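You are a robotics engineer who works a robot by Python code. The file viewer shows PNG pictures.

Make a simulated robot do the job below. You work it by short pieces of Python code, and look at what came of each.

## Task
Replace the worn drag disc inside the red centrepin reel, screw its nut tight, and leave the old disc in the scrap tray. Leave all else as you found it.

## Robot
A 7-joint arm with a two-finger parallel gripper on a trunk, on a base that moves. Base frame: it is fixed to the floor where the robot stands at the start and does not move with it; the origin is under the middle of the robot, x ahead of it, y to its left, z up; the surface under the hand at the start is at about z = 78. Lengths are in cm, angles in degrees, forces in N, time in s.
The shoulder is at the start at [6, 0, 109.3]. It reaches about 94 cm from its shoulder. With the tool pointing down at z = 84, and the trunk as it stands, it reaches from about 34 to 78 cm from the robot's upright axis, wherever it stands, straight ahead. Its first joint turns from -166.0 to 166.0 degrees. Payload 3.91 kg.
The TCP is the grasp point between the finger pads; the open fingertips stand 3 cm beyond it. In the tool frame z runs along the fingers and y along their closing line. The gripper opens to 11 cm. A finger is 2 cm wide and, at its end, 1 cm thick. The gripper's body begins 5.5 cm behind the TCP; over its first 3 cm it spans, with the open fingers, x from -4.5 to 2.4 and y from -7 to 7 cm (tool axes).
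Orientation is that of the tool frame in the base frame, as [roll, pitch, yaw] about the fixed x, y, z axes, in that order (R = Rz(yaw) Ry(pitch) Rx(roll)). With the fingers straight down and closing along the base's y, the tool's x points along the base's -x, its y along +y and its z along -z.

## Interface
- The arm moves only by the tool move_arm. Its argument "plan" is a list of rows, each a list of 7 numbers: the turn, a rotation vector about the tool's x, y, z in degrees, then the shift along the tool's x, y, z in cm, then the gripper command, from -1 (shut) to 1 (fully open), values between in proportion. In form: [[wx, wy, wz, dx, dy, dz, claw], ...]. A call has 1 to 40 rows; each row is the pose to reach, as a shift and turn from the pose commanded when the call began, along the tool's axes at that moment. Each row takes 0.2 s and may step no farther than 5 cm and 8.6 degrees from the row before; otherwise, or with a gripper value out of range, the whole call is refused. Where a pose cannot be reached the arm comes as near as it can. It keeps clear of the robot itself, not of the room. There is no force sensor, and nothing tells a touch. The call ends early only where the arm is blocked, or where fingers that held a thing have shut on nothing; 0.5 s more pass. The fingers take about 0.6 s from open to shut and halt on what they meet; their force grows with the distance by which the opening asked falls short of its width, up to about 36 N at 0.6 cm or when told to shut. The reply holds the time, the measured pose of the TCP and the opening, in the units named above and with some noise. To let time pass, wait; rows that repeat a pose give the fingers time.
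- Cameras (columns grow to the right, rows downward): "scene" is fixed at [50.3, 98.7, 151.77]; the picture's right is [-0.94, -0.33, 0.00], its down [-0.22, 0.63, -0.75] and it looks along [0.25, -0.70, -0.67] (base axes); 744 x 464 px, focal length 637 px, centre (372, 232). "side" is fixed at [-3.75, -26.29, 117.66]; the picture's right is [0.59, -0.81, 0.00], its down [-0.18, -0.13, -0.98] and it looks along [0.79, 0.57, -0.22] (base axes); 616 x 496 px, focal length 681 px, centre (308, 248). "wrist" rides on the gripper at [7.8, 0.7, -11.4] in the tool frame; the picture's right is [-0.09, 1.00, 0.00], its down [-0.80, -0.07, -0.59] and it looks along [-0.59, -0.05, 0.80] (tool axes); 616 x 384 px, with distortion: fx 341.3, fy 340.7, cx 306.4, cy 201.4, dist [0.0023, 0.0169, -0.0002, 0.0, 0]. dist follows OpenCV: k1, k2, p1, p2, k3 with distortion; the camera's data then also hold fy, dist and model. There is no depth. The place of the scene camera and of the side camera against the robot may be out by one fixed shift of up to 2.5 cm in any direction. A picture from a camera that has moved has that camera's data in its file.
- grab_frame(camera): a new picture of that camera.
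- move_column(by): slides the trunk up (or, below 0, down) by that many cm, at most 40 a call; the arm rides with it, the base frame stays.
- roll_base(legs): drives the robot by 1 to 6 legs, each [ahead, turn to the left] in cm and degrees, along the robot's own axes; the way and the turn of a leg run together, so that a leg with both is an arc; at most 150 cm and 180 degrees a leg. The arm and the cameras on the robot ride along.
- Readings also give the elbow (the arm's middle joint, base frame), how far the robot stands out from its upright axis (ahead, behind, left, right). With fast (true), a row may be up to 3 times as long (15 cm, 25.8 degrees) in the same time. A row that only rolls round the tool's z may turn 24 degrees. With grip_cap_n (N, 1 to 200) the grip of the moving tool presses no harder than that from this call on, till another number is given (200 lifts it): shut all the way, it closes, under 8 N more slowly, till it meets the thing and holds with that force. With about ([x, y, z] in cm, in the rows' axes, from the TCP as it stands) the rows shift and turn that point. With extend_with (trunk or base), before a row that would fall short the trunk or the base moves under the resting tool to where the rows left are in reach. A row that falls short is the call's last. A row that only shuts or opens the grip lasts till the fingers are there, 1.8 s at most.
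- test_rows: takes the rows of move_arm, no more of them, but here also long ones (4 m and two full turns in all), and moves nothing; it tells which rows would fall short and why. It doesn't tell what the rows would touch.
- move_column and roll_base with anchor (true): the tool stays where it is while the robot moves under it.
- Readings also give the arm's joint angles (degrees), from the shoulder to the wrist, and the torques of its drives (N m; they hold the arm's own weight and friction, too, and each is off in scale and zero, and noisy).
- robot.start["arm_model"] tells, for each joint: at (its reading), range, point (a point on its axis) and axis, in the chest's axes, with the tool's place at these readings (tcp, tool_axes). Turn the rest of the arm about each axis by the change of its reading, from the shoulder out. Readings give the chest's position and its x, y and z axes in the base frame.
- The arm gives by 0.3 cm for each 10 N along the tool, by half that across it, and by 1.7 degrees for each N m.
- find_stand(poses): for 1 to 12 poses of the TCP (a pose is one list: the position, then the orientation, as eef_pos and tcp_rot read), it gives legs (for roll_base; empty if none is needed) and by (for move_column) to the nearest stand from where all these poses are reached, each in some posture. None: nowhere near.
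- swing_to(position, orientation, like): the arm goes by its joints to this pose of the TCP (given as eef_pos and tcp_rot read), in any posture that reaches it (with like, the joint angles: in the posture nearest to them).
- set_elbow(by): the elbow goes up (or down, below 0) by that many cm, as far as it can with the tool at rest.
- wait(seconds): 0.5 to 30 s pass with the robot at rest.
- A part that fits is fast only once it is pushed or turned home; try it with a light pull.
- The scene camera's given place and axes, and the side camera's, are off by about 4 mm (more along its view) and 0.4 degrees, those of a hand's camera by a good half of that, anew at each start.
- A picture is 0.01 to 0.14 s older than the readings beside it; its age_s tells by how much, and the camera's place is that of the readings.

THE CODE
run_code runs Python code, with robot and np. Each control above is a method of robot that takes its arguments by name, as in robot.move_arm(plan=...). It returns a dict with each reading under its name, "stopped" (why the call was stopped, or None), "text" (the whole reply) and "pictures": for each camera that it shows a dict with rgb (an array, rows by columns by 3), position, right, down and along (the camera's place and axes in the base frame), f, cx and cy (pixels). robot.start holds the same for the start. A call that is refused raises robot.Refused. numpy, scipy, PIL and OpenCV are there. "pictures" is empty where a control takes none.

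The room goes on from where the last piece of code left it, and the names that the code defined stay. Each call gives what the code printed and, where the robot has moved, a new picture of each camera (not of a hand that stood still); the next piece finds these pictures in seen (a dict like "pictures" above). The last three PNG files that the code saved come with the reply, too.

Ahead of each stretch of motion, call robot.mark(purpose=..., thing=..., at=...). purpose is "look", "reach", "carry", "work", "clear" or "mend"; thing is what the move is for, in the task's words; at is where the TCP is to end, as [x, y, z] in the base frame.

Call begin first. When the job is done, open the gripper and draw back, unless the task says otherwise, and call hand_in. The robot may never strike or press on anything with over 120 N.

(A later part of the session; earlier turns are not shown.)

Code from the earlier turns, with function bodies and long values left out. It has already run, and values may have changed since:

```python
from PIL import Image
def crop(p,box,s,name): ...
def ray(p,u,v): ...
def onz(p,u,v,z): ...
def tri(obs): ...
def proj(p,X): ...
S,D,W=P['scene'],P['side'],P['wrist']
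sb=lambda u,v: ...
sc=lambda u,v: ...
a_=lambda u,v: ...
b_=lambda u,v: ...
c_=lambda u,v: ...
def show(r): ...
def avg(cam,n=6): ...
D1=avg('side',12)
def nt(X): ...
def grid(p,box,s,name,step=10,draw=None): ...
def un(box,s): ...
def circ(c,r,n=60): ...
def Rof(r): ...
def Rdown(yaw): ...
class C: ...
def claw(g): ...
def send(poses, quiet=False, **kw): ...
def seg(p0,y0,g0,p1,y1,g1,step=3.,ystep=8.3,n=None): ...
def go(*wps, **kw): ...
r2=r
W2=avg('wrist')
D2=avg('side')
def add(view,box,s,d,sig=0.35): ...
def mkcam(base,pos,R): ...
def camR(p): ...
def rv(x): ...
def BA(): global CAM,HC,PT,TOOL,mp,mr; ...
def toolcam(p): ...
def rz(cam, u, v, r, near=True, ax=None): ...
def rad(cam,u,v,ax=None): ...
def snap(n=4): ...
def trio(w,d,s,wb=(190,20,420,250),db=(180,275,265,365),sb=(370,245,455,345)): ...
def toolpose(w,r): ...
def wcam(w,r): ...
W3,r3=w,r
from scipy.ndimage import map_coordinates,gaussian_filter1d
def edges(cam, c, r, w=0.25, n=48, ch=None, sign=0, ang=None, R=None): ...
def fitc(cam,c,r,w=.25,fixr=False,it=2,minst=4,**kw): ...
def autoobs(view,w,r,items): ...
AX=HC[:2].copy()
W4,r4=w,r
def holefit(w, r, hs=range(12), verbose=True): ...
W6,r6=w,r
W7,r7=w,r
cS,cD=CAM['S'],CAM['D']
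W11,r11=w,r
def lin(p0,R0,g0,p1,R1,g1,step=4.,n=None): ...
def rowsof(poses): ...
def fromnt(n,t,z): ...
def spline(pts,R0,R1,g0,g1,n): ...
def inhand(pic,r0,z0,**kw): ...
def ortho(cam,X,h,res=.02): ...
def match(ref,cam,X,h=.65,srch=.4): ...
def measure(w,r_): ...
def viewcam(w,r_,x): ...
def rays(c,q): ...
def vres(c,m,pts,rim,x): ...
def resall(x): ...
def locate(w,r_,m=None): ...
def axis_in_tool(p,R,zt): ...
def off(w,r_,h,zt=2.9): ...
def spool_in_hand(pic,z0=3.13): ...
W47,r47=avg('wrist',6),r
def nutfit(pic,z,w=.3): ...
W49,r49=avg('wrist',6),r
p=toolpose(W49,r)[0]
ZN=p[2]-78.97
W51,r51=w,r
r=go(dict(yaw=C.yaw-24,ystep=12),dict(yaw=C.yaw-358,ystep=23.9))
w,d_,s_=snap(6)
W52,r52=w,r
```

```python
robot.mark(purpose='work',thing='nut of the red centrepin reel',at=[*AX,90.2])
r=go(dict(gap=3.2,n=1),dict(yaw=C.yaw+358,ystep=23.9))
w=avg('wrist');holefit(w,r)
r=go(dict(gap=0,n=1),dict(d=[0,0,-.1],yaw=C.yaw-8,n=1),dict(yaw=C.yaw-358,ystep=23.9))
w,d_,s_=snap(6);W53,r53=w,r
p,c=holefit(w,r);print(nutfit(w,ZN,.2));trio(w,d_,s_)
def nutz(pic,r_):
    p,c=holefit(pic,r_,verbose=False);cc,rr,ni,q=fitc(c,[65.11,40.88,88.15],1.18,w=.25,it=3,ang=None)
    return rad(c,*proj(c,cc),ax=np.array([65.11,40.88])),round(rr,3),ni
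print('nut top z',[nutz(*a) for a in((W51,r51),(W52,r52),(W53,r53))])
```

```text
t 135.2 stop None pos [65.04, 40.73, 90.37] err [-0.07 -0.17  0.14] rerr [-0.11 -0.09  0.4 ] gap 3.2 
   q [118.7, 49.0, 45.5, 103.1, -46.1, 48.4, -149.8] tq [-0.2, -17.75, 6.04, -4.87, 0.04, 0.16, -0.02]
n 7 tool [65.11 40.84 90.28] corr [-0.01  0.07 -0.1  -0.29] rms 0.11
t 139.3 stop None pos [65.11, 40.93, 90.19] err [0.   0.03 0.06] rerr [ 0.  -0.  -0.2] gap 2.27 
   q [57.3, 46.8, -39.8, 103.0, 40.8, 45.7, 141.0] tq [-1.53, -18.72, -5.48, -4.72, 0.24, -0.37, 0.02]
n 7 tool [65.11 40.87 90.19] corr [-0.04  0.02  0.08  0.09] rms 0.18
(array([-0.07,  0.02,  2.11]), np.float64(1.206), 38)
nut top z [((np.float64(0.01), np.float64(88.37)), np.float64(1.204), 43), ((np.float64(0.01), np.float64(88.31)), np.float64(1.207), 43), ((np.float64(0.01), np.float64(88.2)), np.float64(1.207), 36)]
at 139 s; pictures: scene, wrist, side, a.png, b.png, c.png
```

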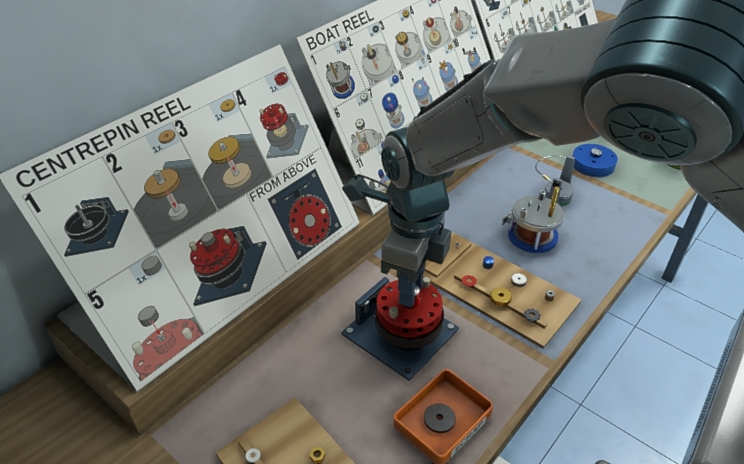

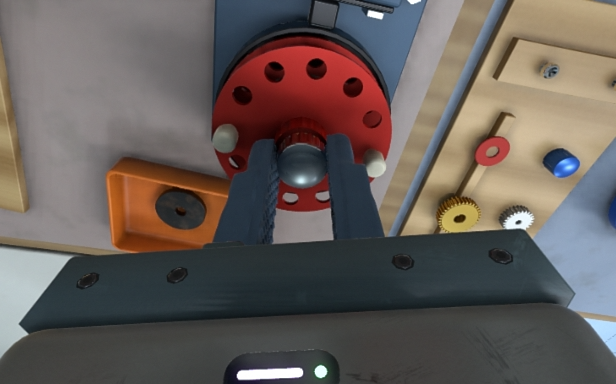

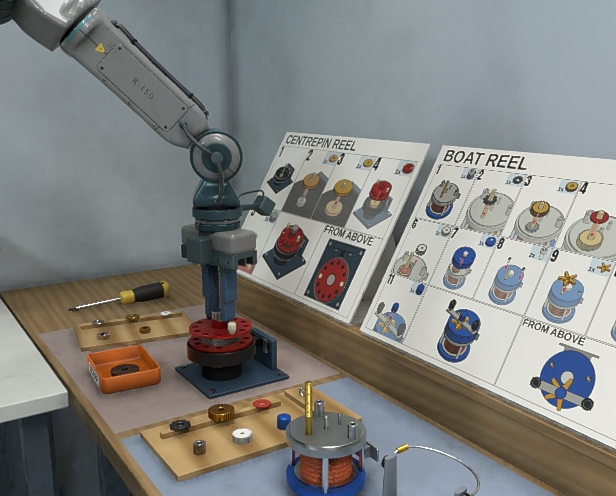

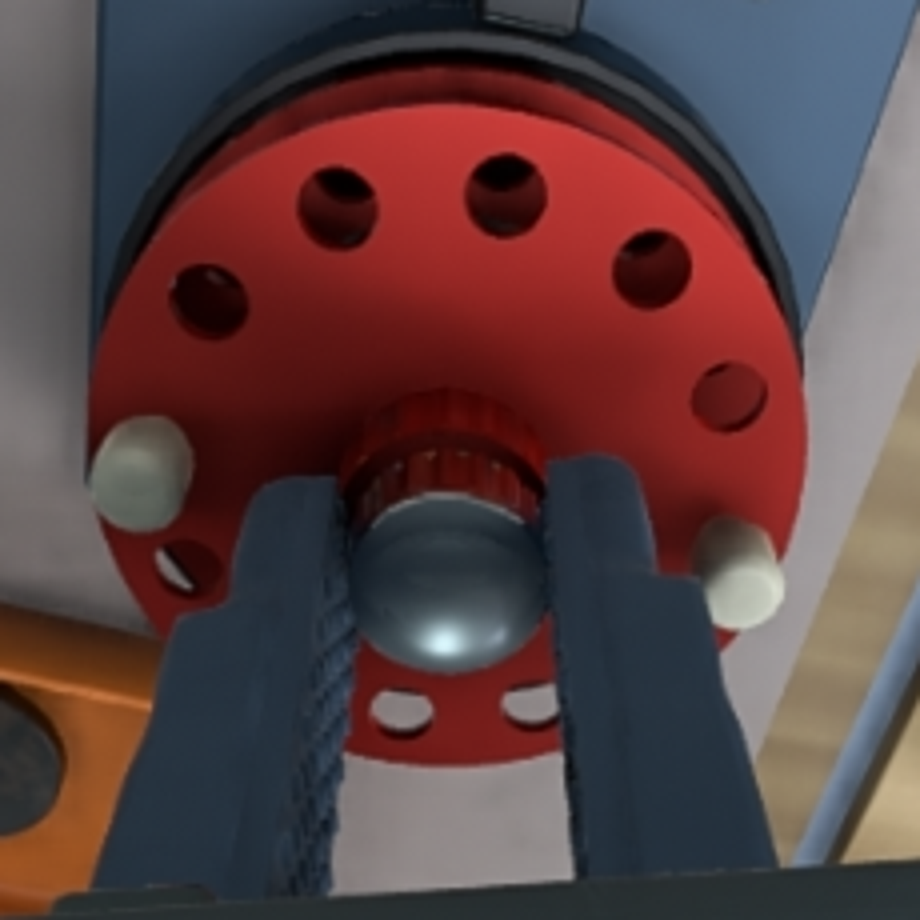

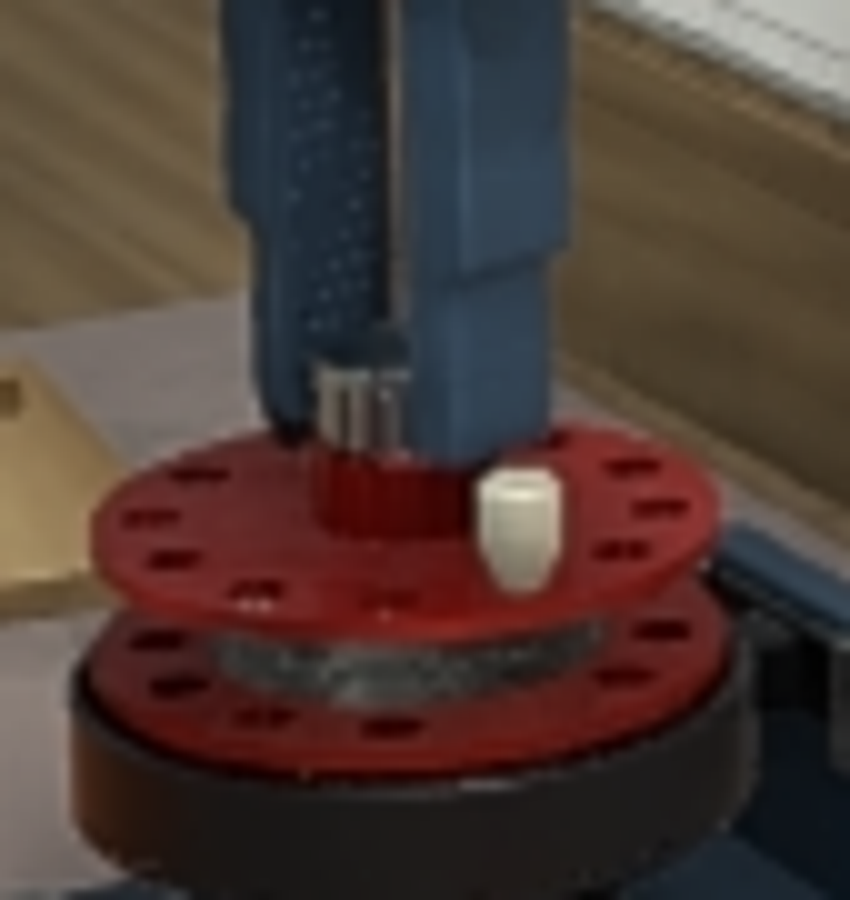

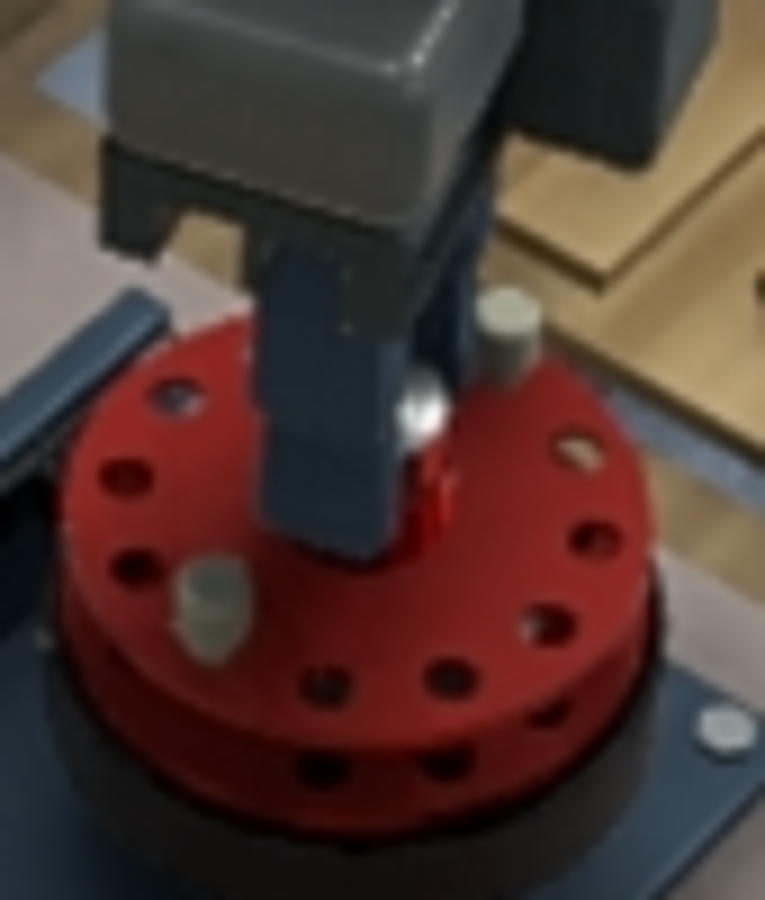

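```python
for i in range(12): PT['h%d'%i]=PT['h%d'%i]-[.02,.04,.01]
print('original / after 1 / after 2 turns',[nutz(*a) for a in((W2,r2),(W3,r3),(W4,r4),(W6,r6),(W7,r7))])
for i in range(12): PT['h%d'%i]=PT['h%d'%i]+[.02,.04,.01]
robot.mark(purpose='work',thing='nut of the red centrepin reel',at=[*AX,90.15])
r=go(dict(gap=3.2,d=[0,0,.04],n=1),dict(yaw=C.yaw+358,ystep=23.9))
w=avg('wrist');holefit(w,r)
r=go(dict(gap=0,n=1),dict(d=[0,0,-.05],yaw=C.yaw-8,n=1),dict(yaw=C.yaw-143,ystep=23.9))
while abs(r['joint torques'][6])<.22 and C.yaw>0 and not r['stopped']:
    r=go(dict(yaw=max(C.yaw-71.7,-5),ystep=23.95))
w,d_,s_=snap(6);W54,r54=w,r;print(C.yaw)
p,c=holefit(w,r);print(nutz(w,r));trio(w,d_,s_)
```

```text
original / after 1 / after 2 turns [((np.float64(0.0), np.float64(88.01)), np.float64(1.182), 47), ((np.float64(0.0), np.float64(88.04)), np.float64(1.186), 44), ((np.float64(0.0), np.float64(88.05)), np.float64(1.187), 36), ((np.float64(0.01), np.float64(88.16)), np.float64(1.2), 36), ((np.float64(0.04), np.float64(88.26)), np.float64(1.211), 39)]
t 143.2 stop None pos [65.08, 40.93, 90.19] err [-0.03  0.03  0.02] rerr [-0.3   0.04  0.4 ] gap 3.19 
   q [118.5, 49.0, 45.2, 103.2, -46.3, 48.3, -149.6] tq [-1.21, -18.73, 5.96, -4.54, 0.02, 0.12, -0.01]
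n 7 tool [65.07 40.88 90.16] corr [-0.07 -0.06 -0.06 -0.19] rms 0.16
t 145.5 stop None pos [65.09, 40.92, 90.18] err [-0.02  0.02  0.06] rerr [ 0.01 -0.22 -0.3 ] gap 2.28 
   q [95.2, 39.9, 12.0, 103.2, -12.3, 38.0, -32.1] tq [-0.52, -18.75, 0.93, -4.91, -0.21, 0.13, 0.0]
t 146.6 stop None pos [65.09, 40.94, 90.16] err [-0.02  0.04  0.04] rerr [-0.21 -0.08 -0.  ] gap 2.28 
   q [81.6, 39.4, -6.0, 103.3, 6.2, 37.4, 24.5] tq [-0.17, -18.51, -1.08, -6.09, 0.06, -0.04, -0.03]
t 147.6 stop None pos [65.1, 40.94, 90.14] err [-0.01  0.04  0.02] rerr [-0.17 -0.14 -0.1 ] gap 2.28 
   q [68.7, 41.7, -23.4, 103.2, 24.3, 40.0, 81.8] tq [-0.66, -18.77, -4.11, -5.55, 0.04, -0.09, 0.04]
t 149.0 stop None pos [65.03, 40.9, 90.21] err [-0.08 -0.    0.09] rerr [ 0.09 -0.11  0.1 ] gap 2.28 
   q [57.2, 46.7, -39.9, 103.3, 41.0, 45.4, 140.6] tq [-0.82, -19.96, -6.06, -6.33, 0.06, -0.17, 0.04]
-5
n 7 tool [65.11 40.87 90.12] corr [ 0.04  0.05 -0.04 -0.18] rms 0.21
((np.float64(0.02), np.float64(88.1)), np.float64(1.19), 38)
at 149 s; pictures: scene, wrist, side, a.png, b.png, c.png
```

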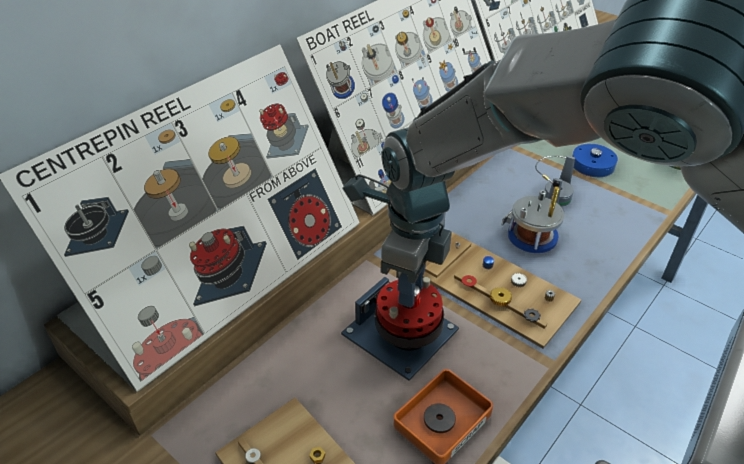

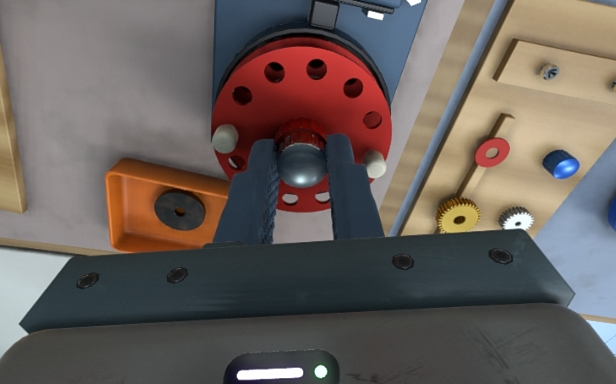

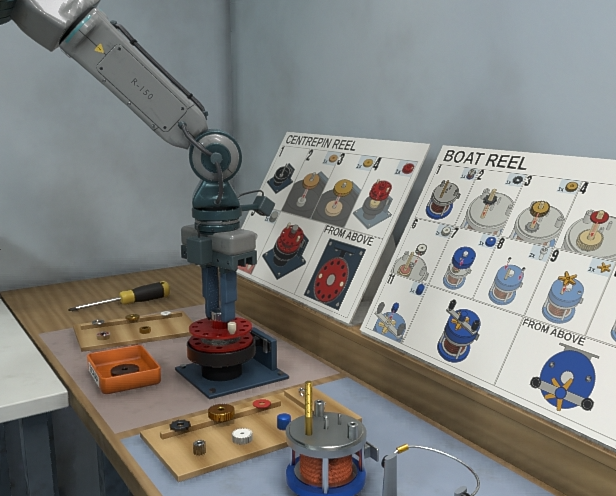

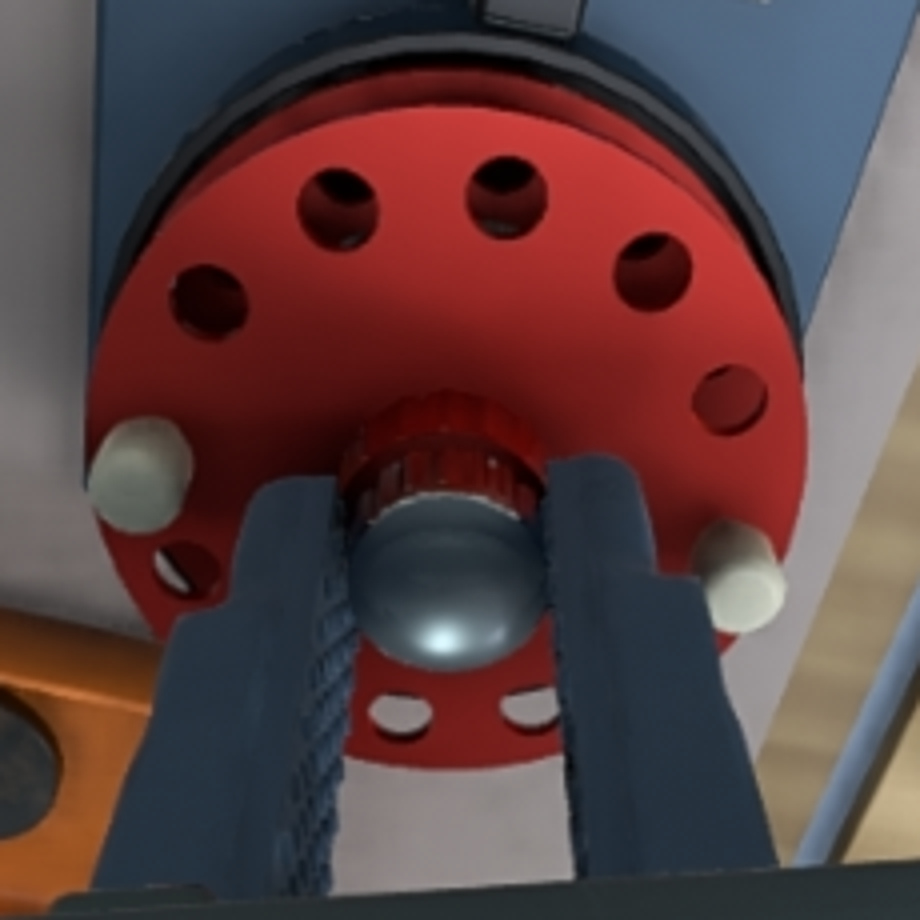

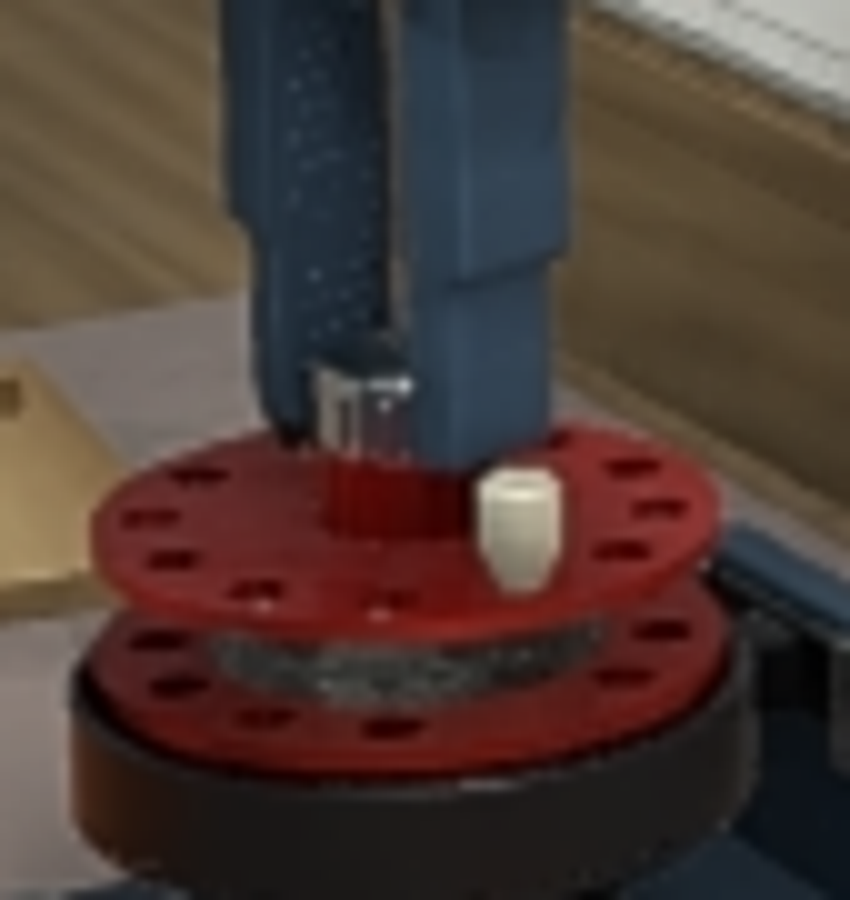

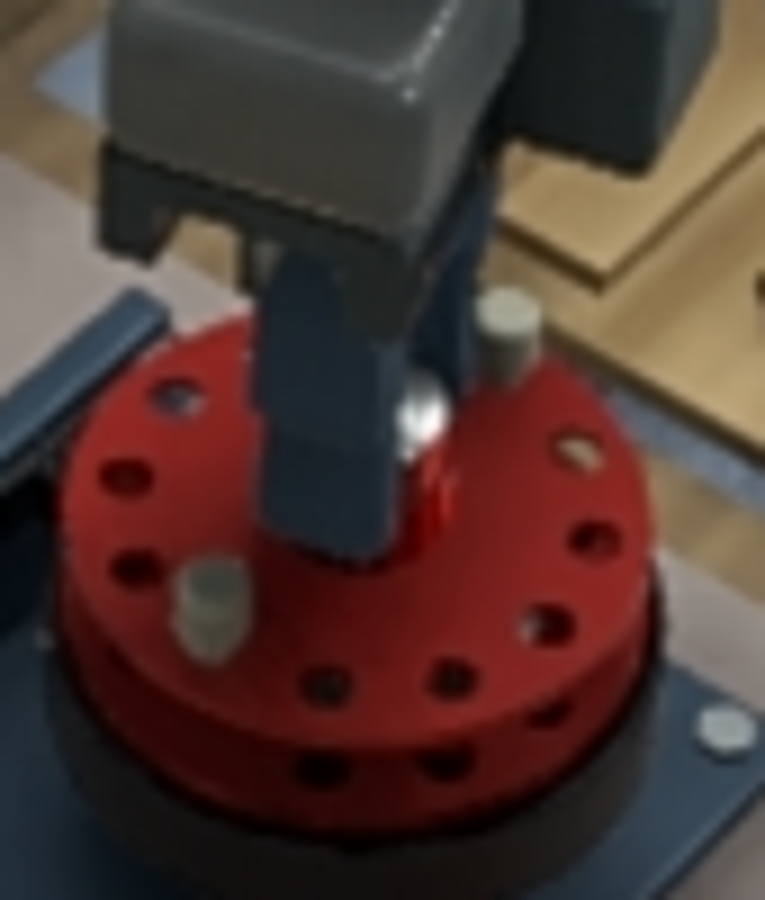

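```python
robot.mark(purpose='work',thing='nut of the red centrepin reel',at=[*AX,90.15])
r=go(dict(gap=3.2,d=[0,0,.04],n=1),dict(yaw=C.yaw+286.8,ystep=23.95))
w=avg('wrist');holefit(w,r)
r=go(dict(gap=0,n=1),dict(yaw=C.yaw-71.7,ystep=23.95))
while abs(r['joint torques'][6])<.2 and C.yaw>0 and not r['stopped']:
    w=avg('wrist');print('   nut',C.yaw,nutz(w,r))
    r=go(dict(yaw=max(C.yaw-71.7,-5),ystep=23.95))
w,d_,s_=snap(6);W55,r55=w,r;print(C.yaw)
trio(w,d_,s_);p,c=holefit(w,r);print(nutz(w,r))
```

```text
t 153.1 stop None pos [65.21, 40.9, 90.24] err [ 0.1  -0.    0.08] rerr [ 0.02 -0.1   0.1 ] gap 3.17 
   q [108.4, 43.2, 30.1, 103.2, -31.0, 41.9, -89.4] tq [-0.74, -18.66, 3.41, -5.12, -0.09, 0.0, 0.02]
n 5 tool [65.1  40.87 90.22] corr [-0.07  0.02  0.08 -0.13] rms 0.24
t 154.6 stop None pos [65.27, 41.01, 90.25] err [0.16 0.11 0.09] rerr [-0.21 -0.24  0.3 ] gap 2.19 
   q [94.7, 39.8, 11.5, 103.2, -12.0, 38.0, -32.7] tq [-0.4, -18.76, 0.66, -4.91, -0.07, 0.22, 0.23]
210.10000000000002
n 7 tool [65.18 40.91 90.19] corr [-0.08 -0.04  0.04 -0.26] rms 0.21
((np.float64(0.01), np.float64(88.12)), np.float64(1.185), 38)
at 155 s; pictures: scene, wrist, side, a.png, b.png, c.png
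```

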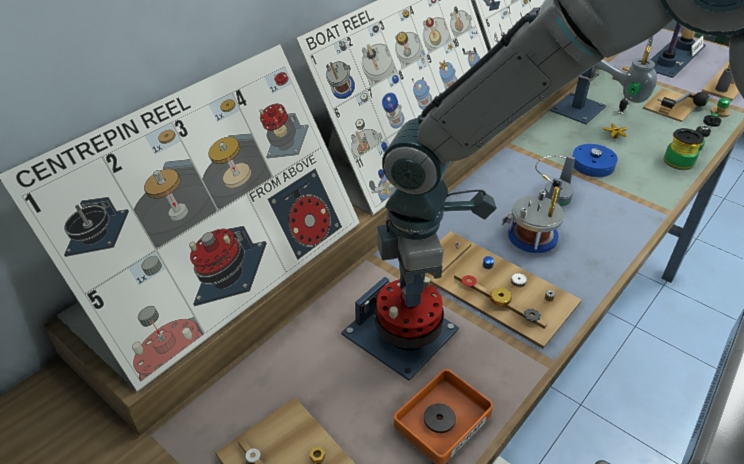

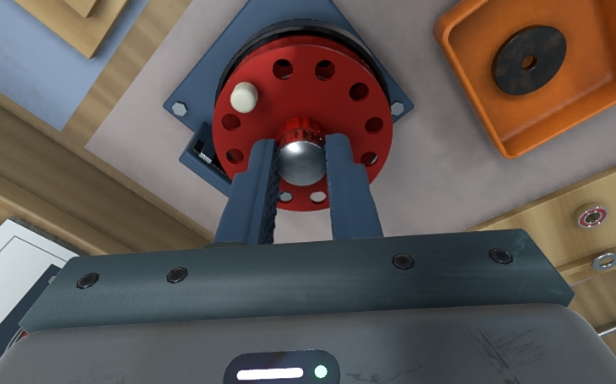

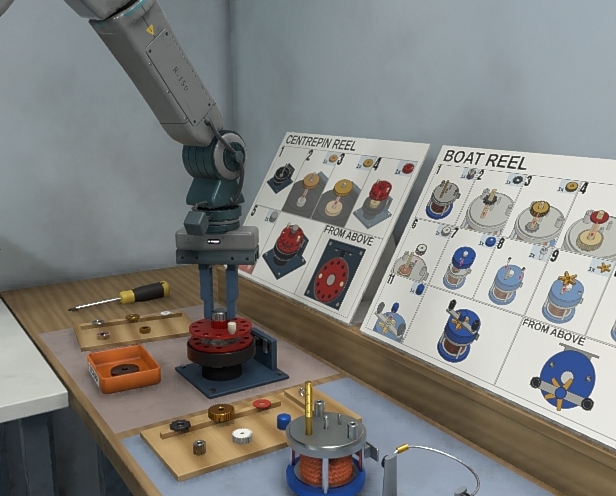

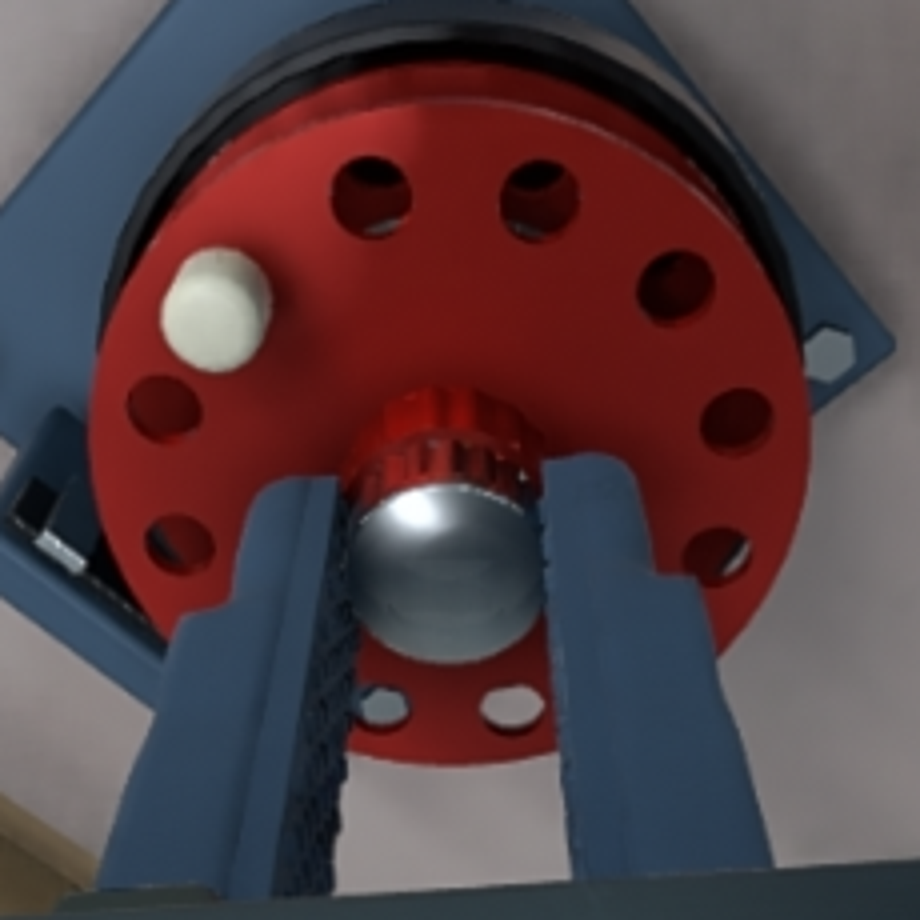

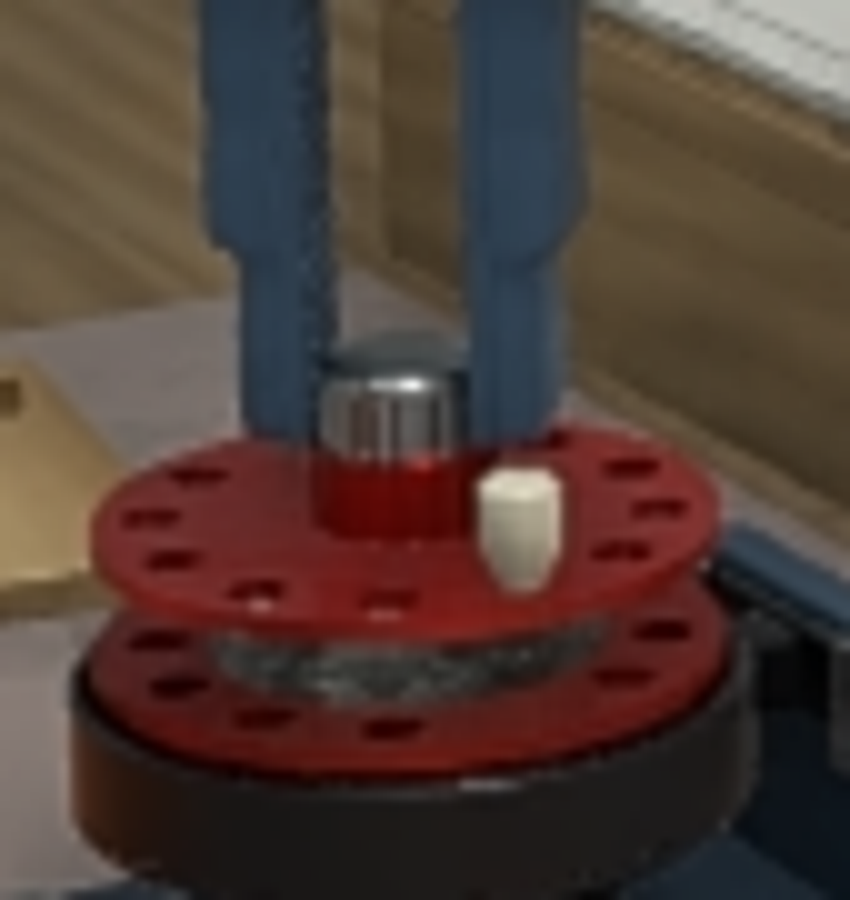

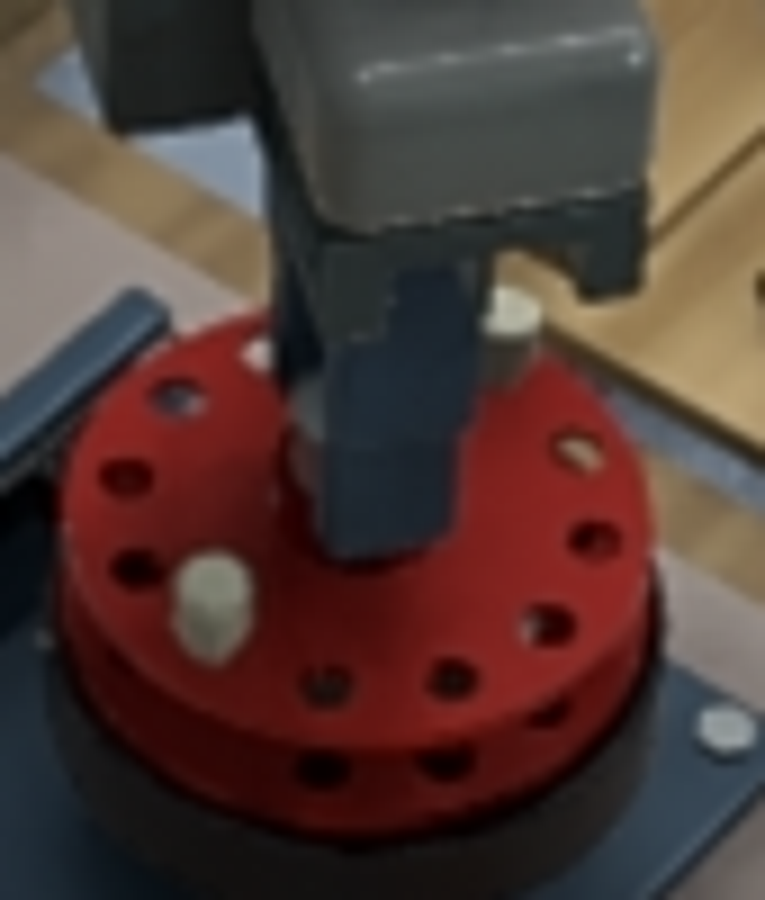

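```python
D55=d_
robot.mark(purpose='work',thing='nut of the red centrepin reel',at=[*AX,90.15])
r=go(dict(yaw=C.yaw-28,n=4))
w,d_,s_=snap(8);W56,r56,D56=w,r,d_
p,c=holefit(w,r);print(nutz(w,r))
def pair(a,b,box,sx,name):
    ims=[np.array(Image.fromarray(q['rgb']).crop(box).resize(((box[2]-box[0])*sx,(box[3]-box[1])*sx),Image.BICUBIC)) for q in(a,b)];Image.fromarray(np.vstack(ims)).save(name)
pair(W55,W56,(265,110,340,155),12,'a.png');pair(D55,D56,(203,303,238,333),18,'b.png')
def unwrap(pic,r_):
    p,c=holefit(pic,r_,verbose=False);a=np.radians(np.arange(130,265,.125));z=np.arange(88.2,85.6,-.01)
    A,Z=np.meshgrid(a,z);rr=np.where(Z>86.92,1.2,1.35);q=proj(c,np.stack([65.11+rr*np.cos(A),40.88+rr*np.sin(A),Z],-1).reshape(-1,3))
    return np.clip(1.8*np.stack([map_coordinates(pic['rgb'][...,k].astype(float),[q[:,1],q[:,0]],order=3) for k in range(3)],-1).reshape(*A.shape,3),0,255).astype(np.uint8)
Image.fromarray(np.vstack([unwrap(W55,r55),unwrap(W56,r56)])).save('c.png')
```

```text
t 156.2 stop None pos [65.06, 40.92, 90.23] err [-0.05  0.02  0.07] rerr [-0.1 -0.   0.3] gap 2.27 
   q [90.3, 39.4, 5.6, 103.2, -6.0, 37.6, -9.6] tq [-1.79, -20.01, 0.3, -6.72, 0.07, -0.22, 0.26]
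n 5 tool [65.08 40.86 90.18] corr [-0.09  0.    0.05 -0.19] rms 0.12
((np.float64(0.0), np.float64(88.09)), np.float64(1.183), 40)
at 156 s; pictures: scene, wrist, side, a.png, b.png, c.png
```

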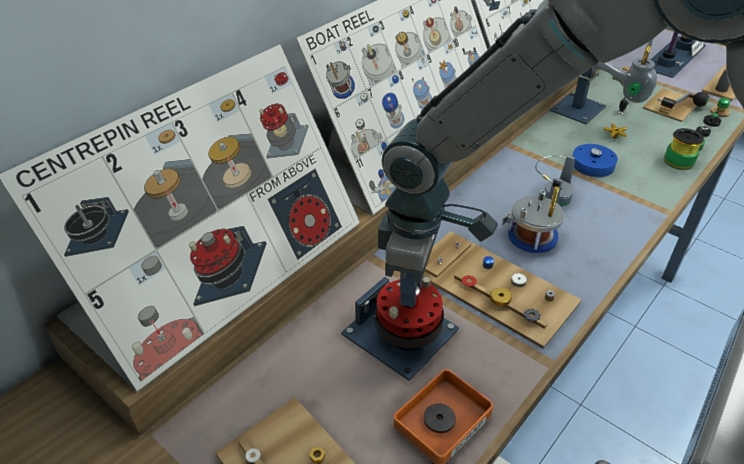

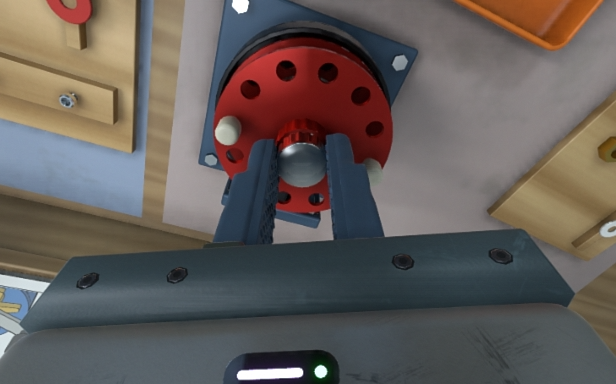

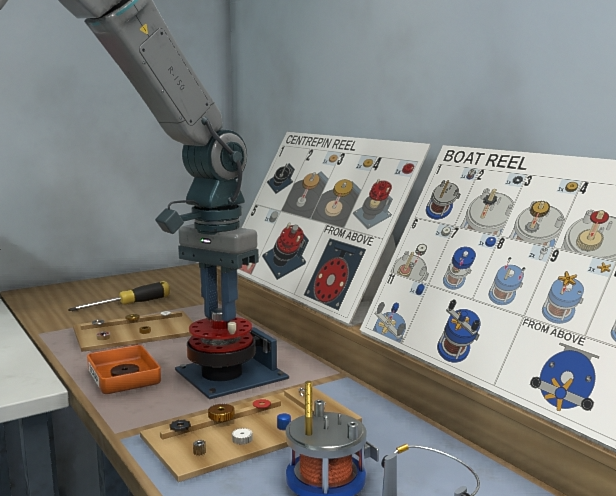

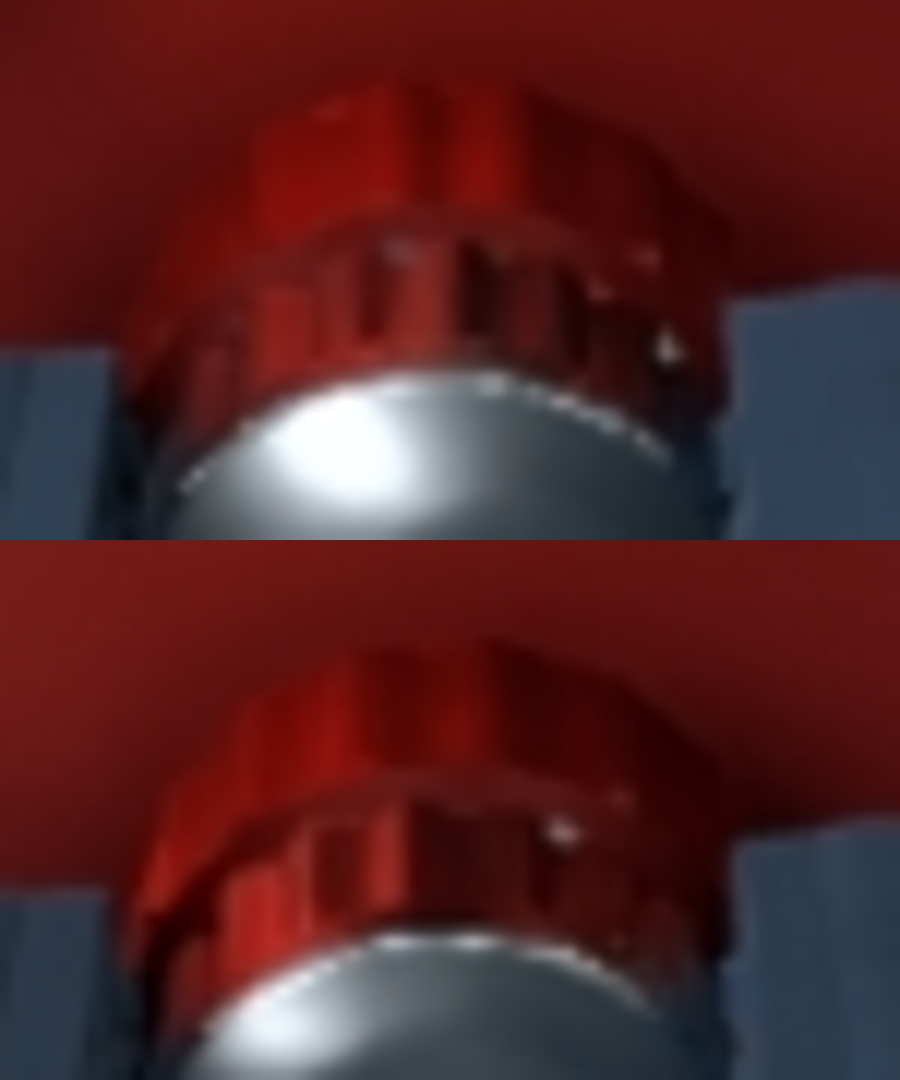

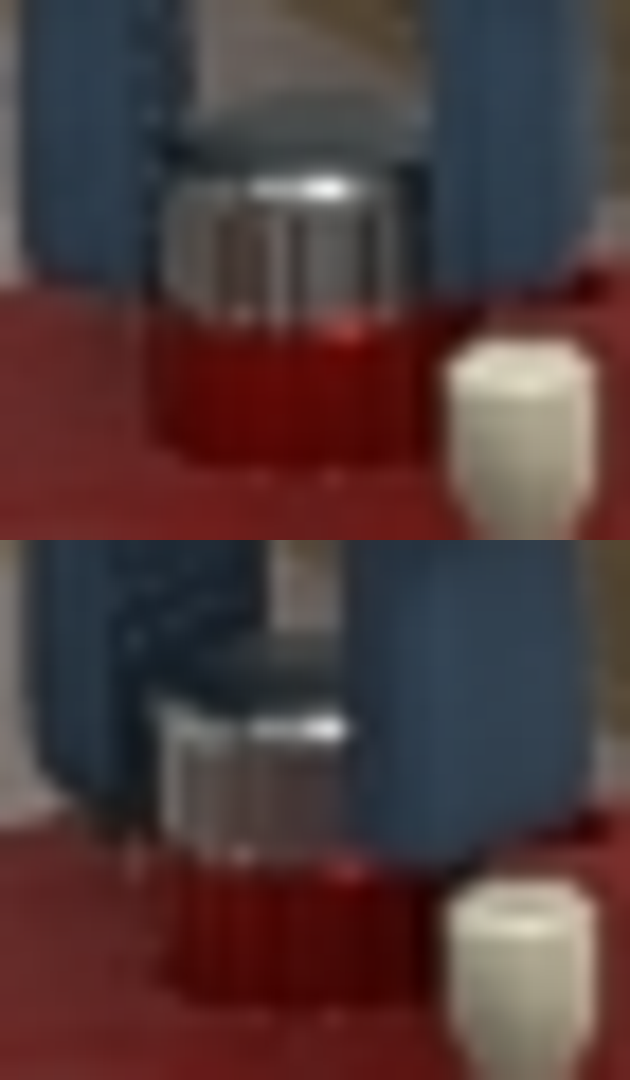

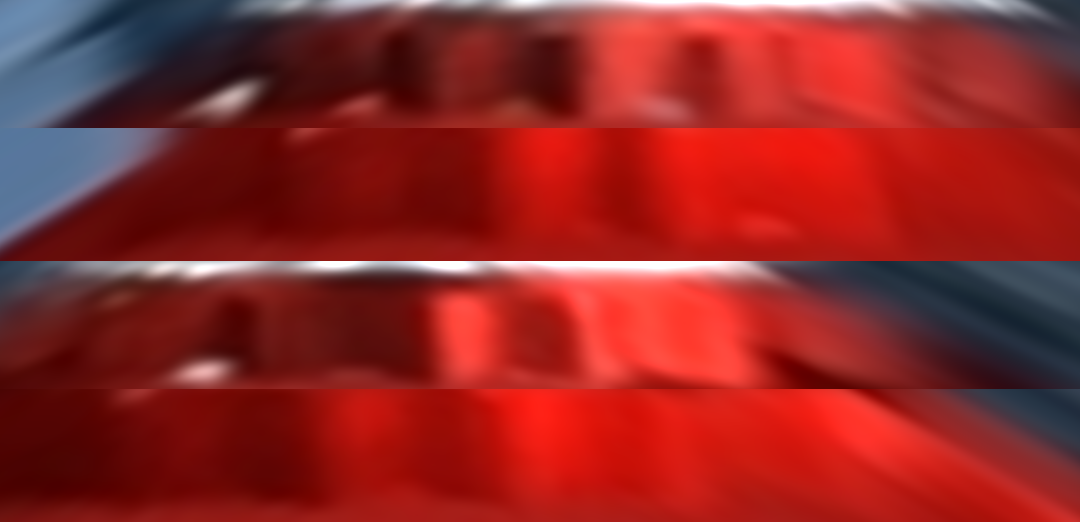

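```python
robot.mark(purpose='work',thing='nut of the red centrepin reel',at=[*AX,90.2])
r=go(dict(d=[0,0,.35],n=1))
w=avg('wrist',6);holefit(w,r);print(nutz(w,r))
ims=[np.array(Image.fromarray(q['rgb']).crop((203,303,238,340)).resize((420,444),Image.BICUBIC)) for q in(D1,D55,D56)];Image.fromarray(np.hstack(ims)).save('a.png')
for nm,q in(('start',D1),('start2',D2),('now',D55)):
    im=q['rgb'].astype(float);pr=im[310:318,218:223].mean((1,2));pr=np.clip(pr-np.median(pr),0,None)**2
    print(nm,'highlight row',round(310+(pr*np.arange(8)).sum()/pr.sum(),2),im[305:325,219:222,1].mean(1).round().tolist())
```

```text
t 156.7 stop None pos [65.07, 40.92, 90.23] err [-0.04  0.02 -0.28] rerr [-0.11  0.2   0.2 ] gap 2.27 
   q [90.3, 39.3, 5.5, 103.3, -6.0, 37.7, -9.6] tq [-1.87, -25.13, 0.71, -9.77, 0.15, -0.7, 0.07]
n 5 tool [65.09 40.85 90.19] corr [ 0.   -0.04  0.01 -0.23] rms 0.1
((np.float64(0.01), np.float64(88.1)), np.float64(1.181), 38)
start highlight row 312.78 [98.0, 103.0, 106.0, 81.0, 84.0, 93.0, 100.0, 158.0, 231.0, 112.0, 78.0, 76.0, 74.0, 73.0, 71.0, 75.0, 35.0, 13.0, 12.0, 11.0]
start2 highlight row 313.0 [92.0, 95.0, 97.0, 78.0, 77.0, 75.0, 68.0, 107.0, 220.0, 108.0, 81.0, 75.0, 74.0, 73.0, 71.0, 79.0, 32.0, 14.0, 13.0, 12.0]
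now highlight row 313.02 [88.0, 88.0, 90.0, 76.0, 76.0, 75.0, 66.0, 102.0, 208.0, 106.0, 77.0, 79.0, 79.0, 78.0, 73.0, 71.0, 40.0, 11.0, 9.0, 9.0]
at 157 s; pictures: scene, wrist, side, a.png
```

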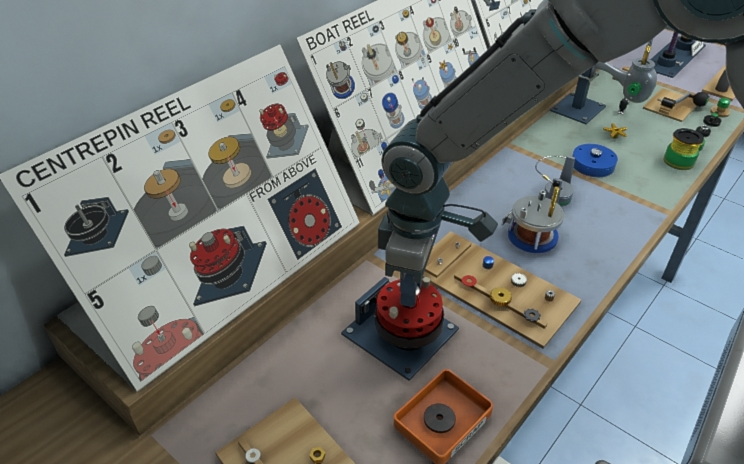

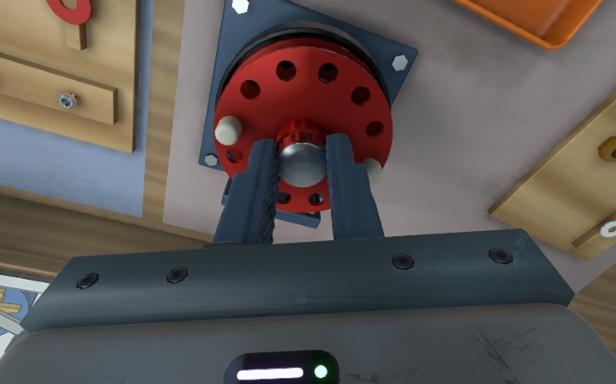

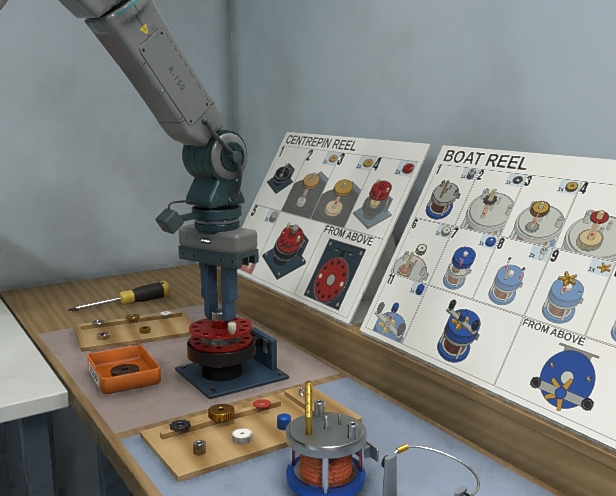

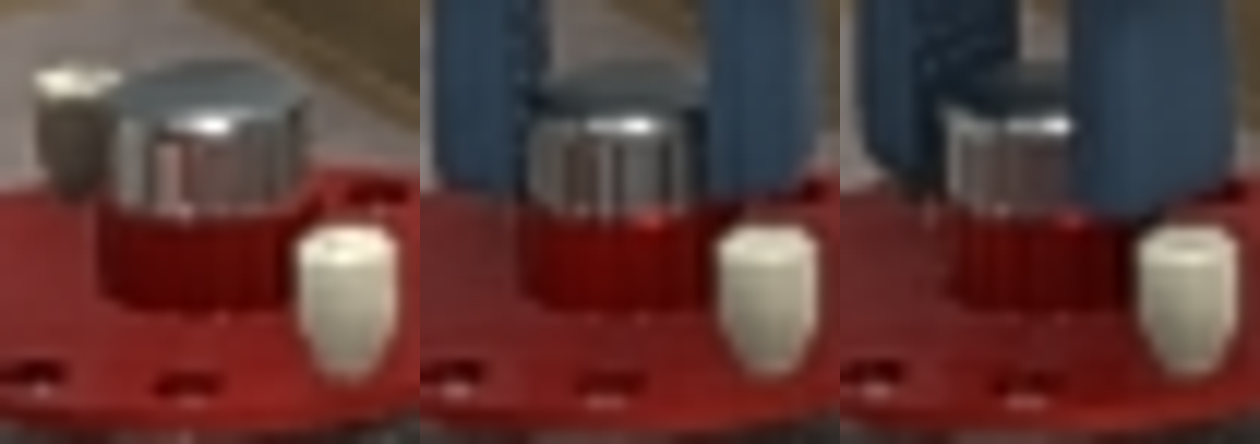

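```python
robot.mark(purpose='clear',thing='red centrepin reel',at=[58,41.5,101])
r=go(dict(gap=3.4,n=1))
r=go(dict(d=[0,0,2.5],n=1),dict(p=[63.5,41,96.5],gap=8,n=1),dict(p=[58,41.5,101],gap=11,n=3))
w,d_,s_=snap(6)
ims=[q['rgb'] for q in(S,s_)];Image.fromarray(np.vstack(ims)).resize((1116,1392),Image.LANCZOS).save('a.png')
pair(D1,d_,(60,270,300,420),4,'b.png')
c=wcam(w,r);print(onz(cS,446,372,80.2),onz(cS,493,411,80.2),onz(cS,395,417,80.2))
```

```text
t 158.1 stop None pos [65.15, 40.99, 90.62] err [0.04 0.09 0.11] rerr [-0.11  0.2   0.2 ] gap 3.38 
   q [90.2, 39.0, 5.6, 103.1, -5.9, 38.3, -9.6] tq [-0.12, -18.98, 0.16, -5.45, -0.07, -0.02, 0.03]
t 159.6 stop None pos [58.04, 41.38, 101.18] err [ 0.04 -0.12  0.18] rerr [-0.2  -0.11  0.2 ] gap 11.02 
   q [92.4, 20.2, 6.0, 114.5, -3.1, 45.2, -12.9] tq [-1.06, -13.78, 0.72, -6.85, -0.03, 0.22, -0.02]
[57.9  46.87 80.2 ] [50.64 50.79 80.2 ] [62.37 55.84 80.2 ]
at 160 s; pictures: scene, wrist, side, a.png, b.png
```

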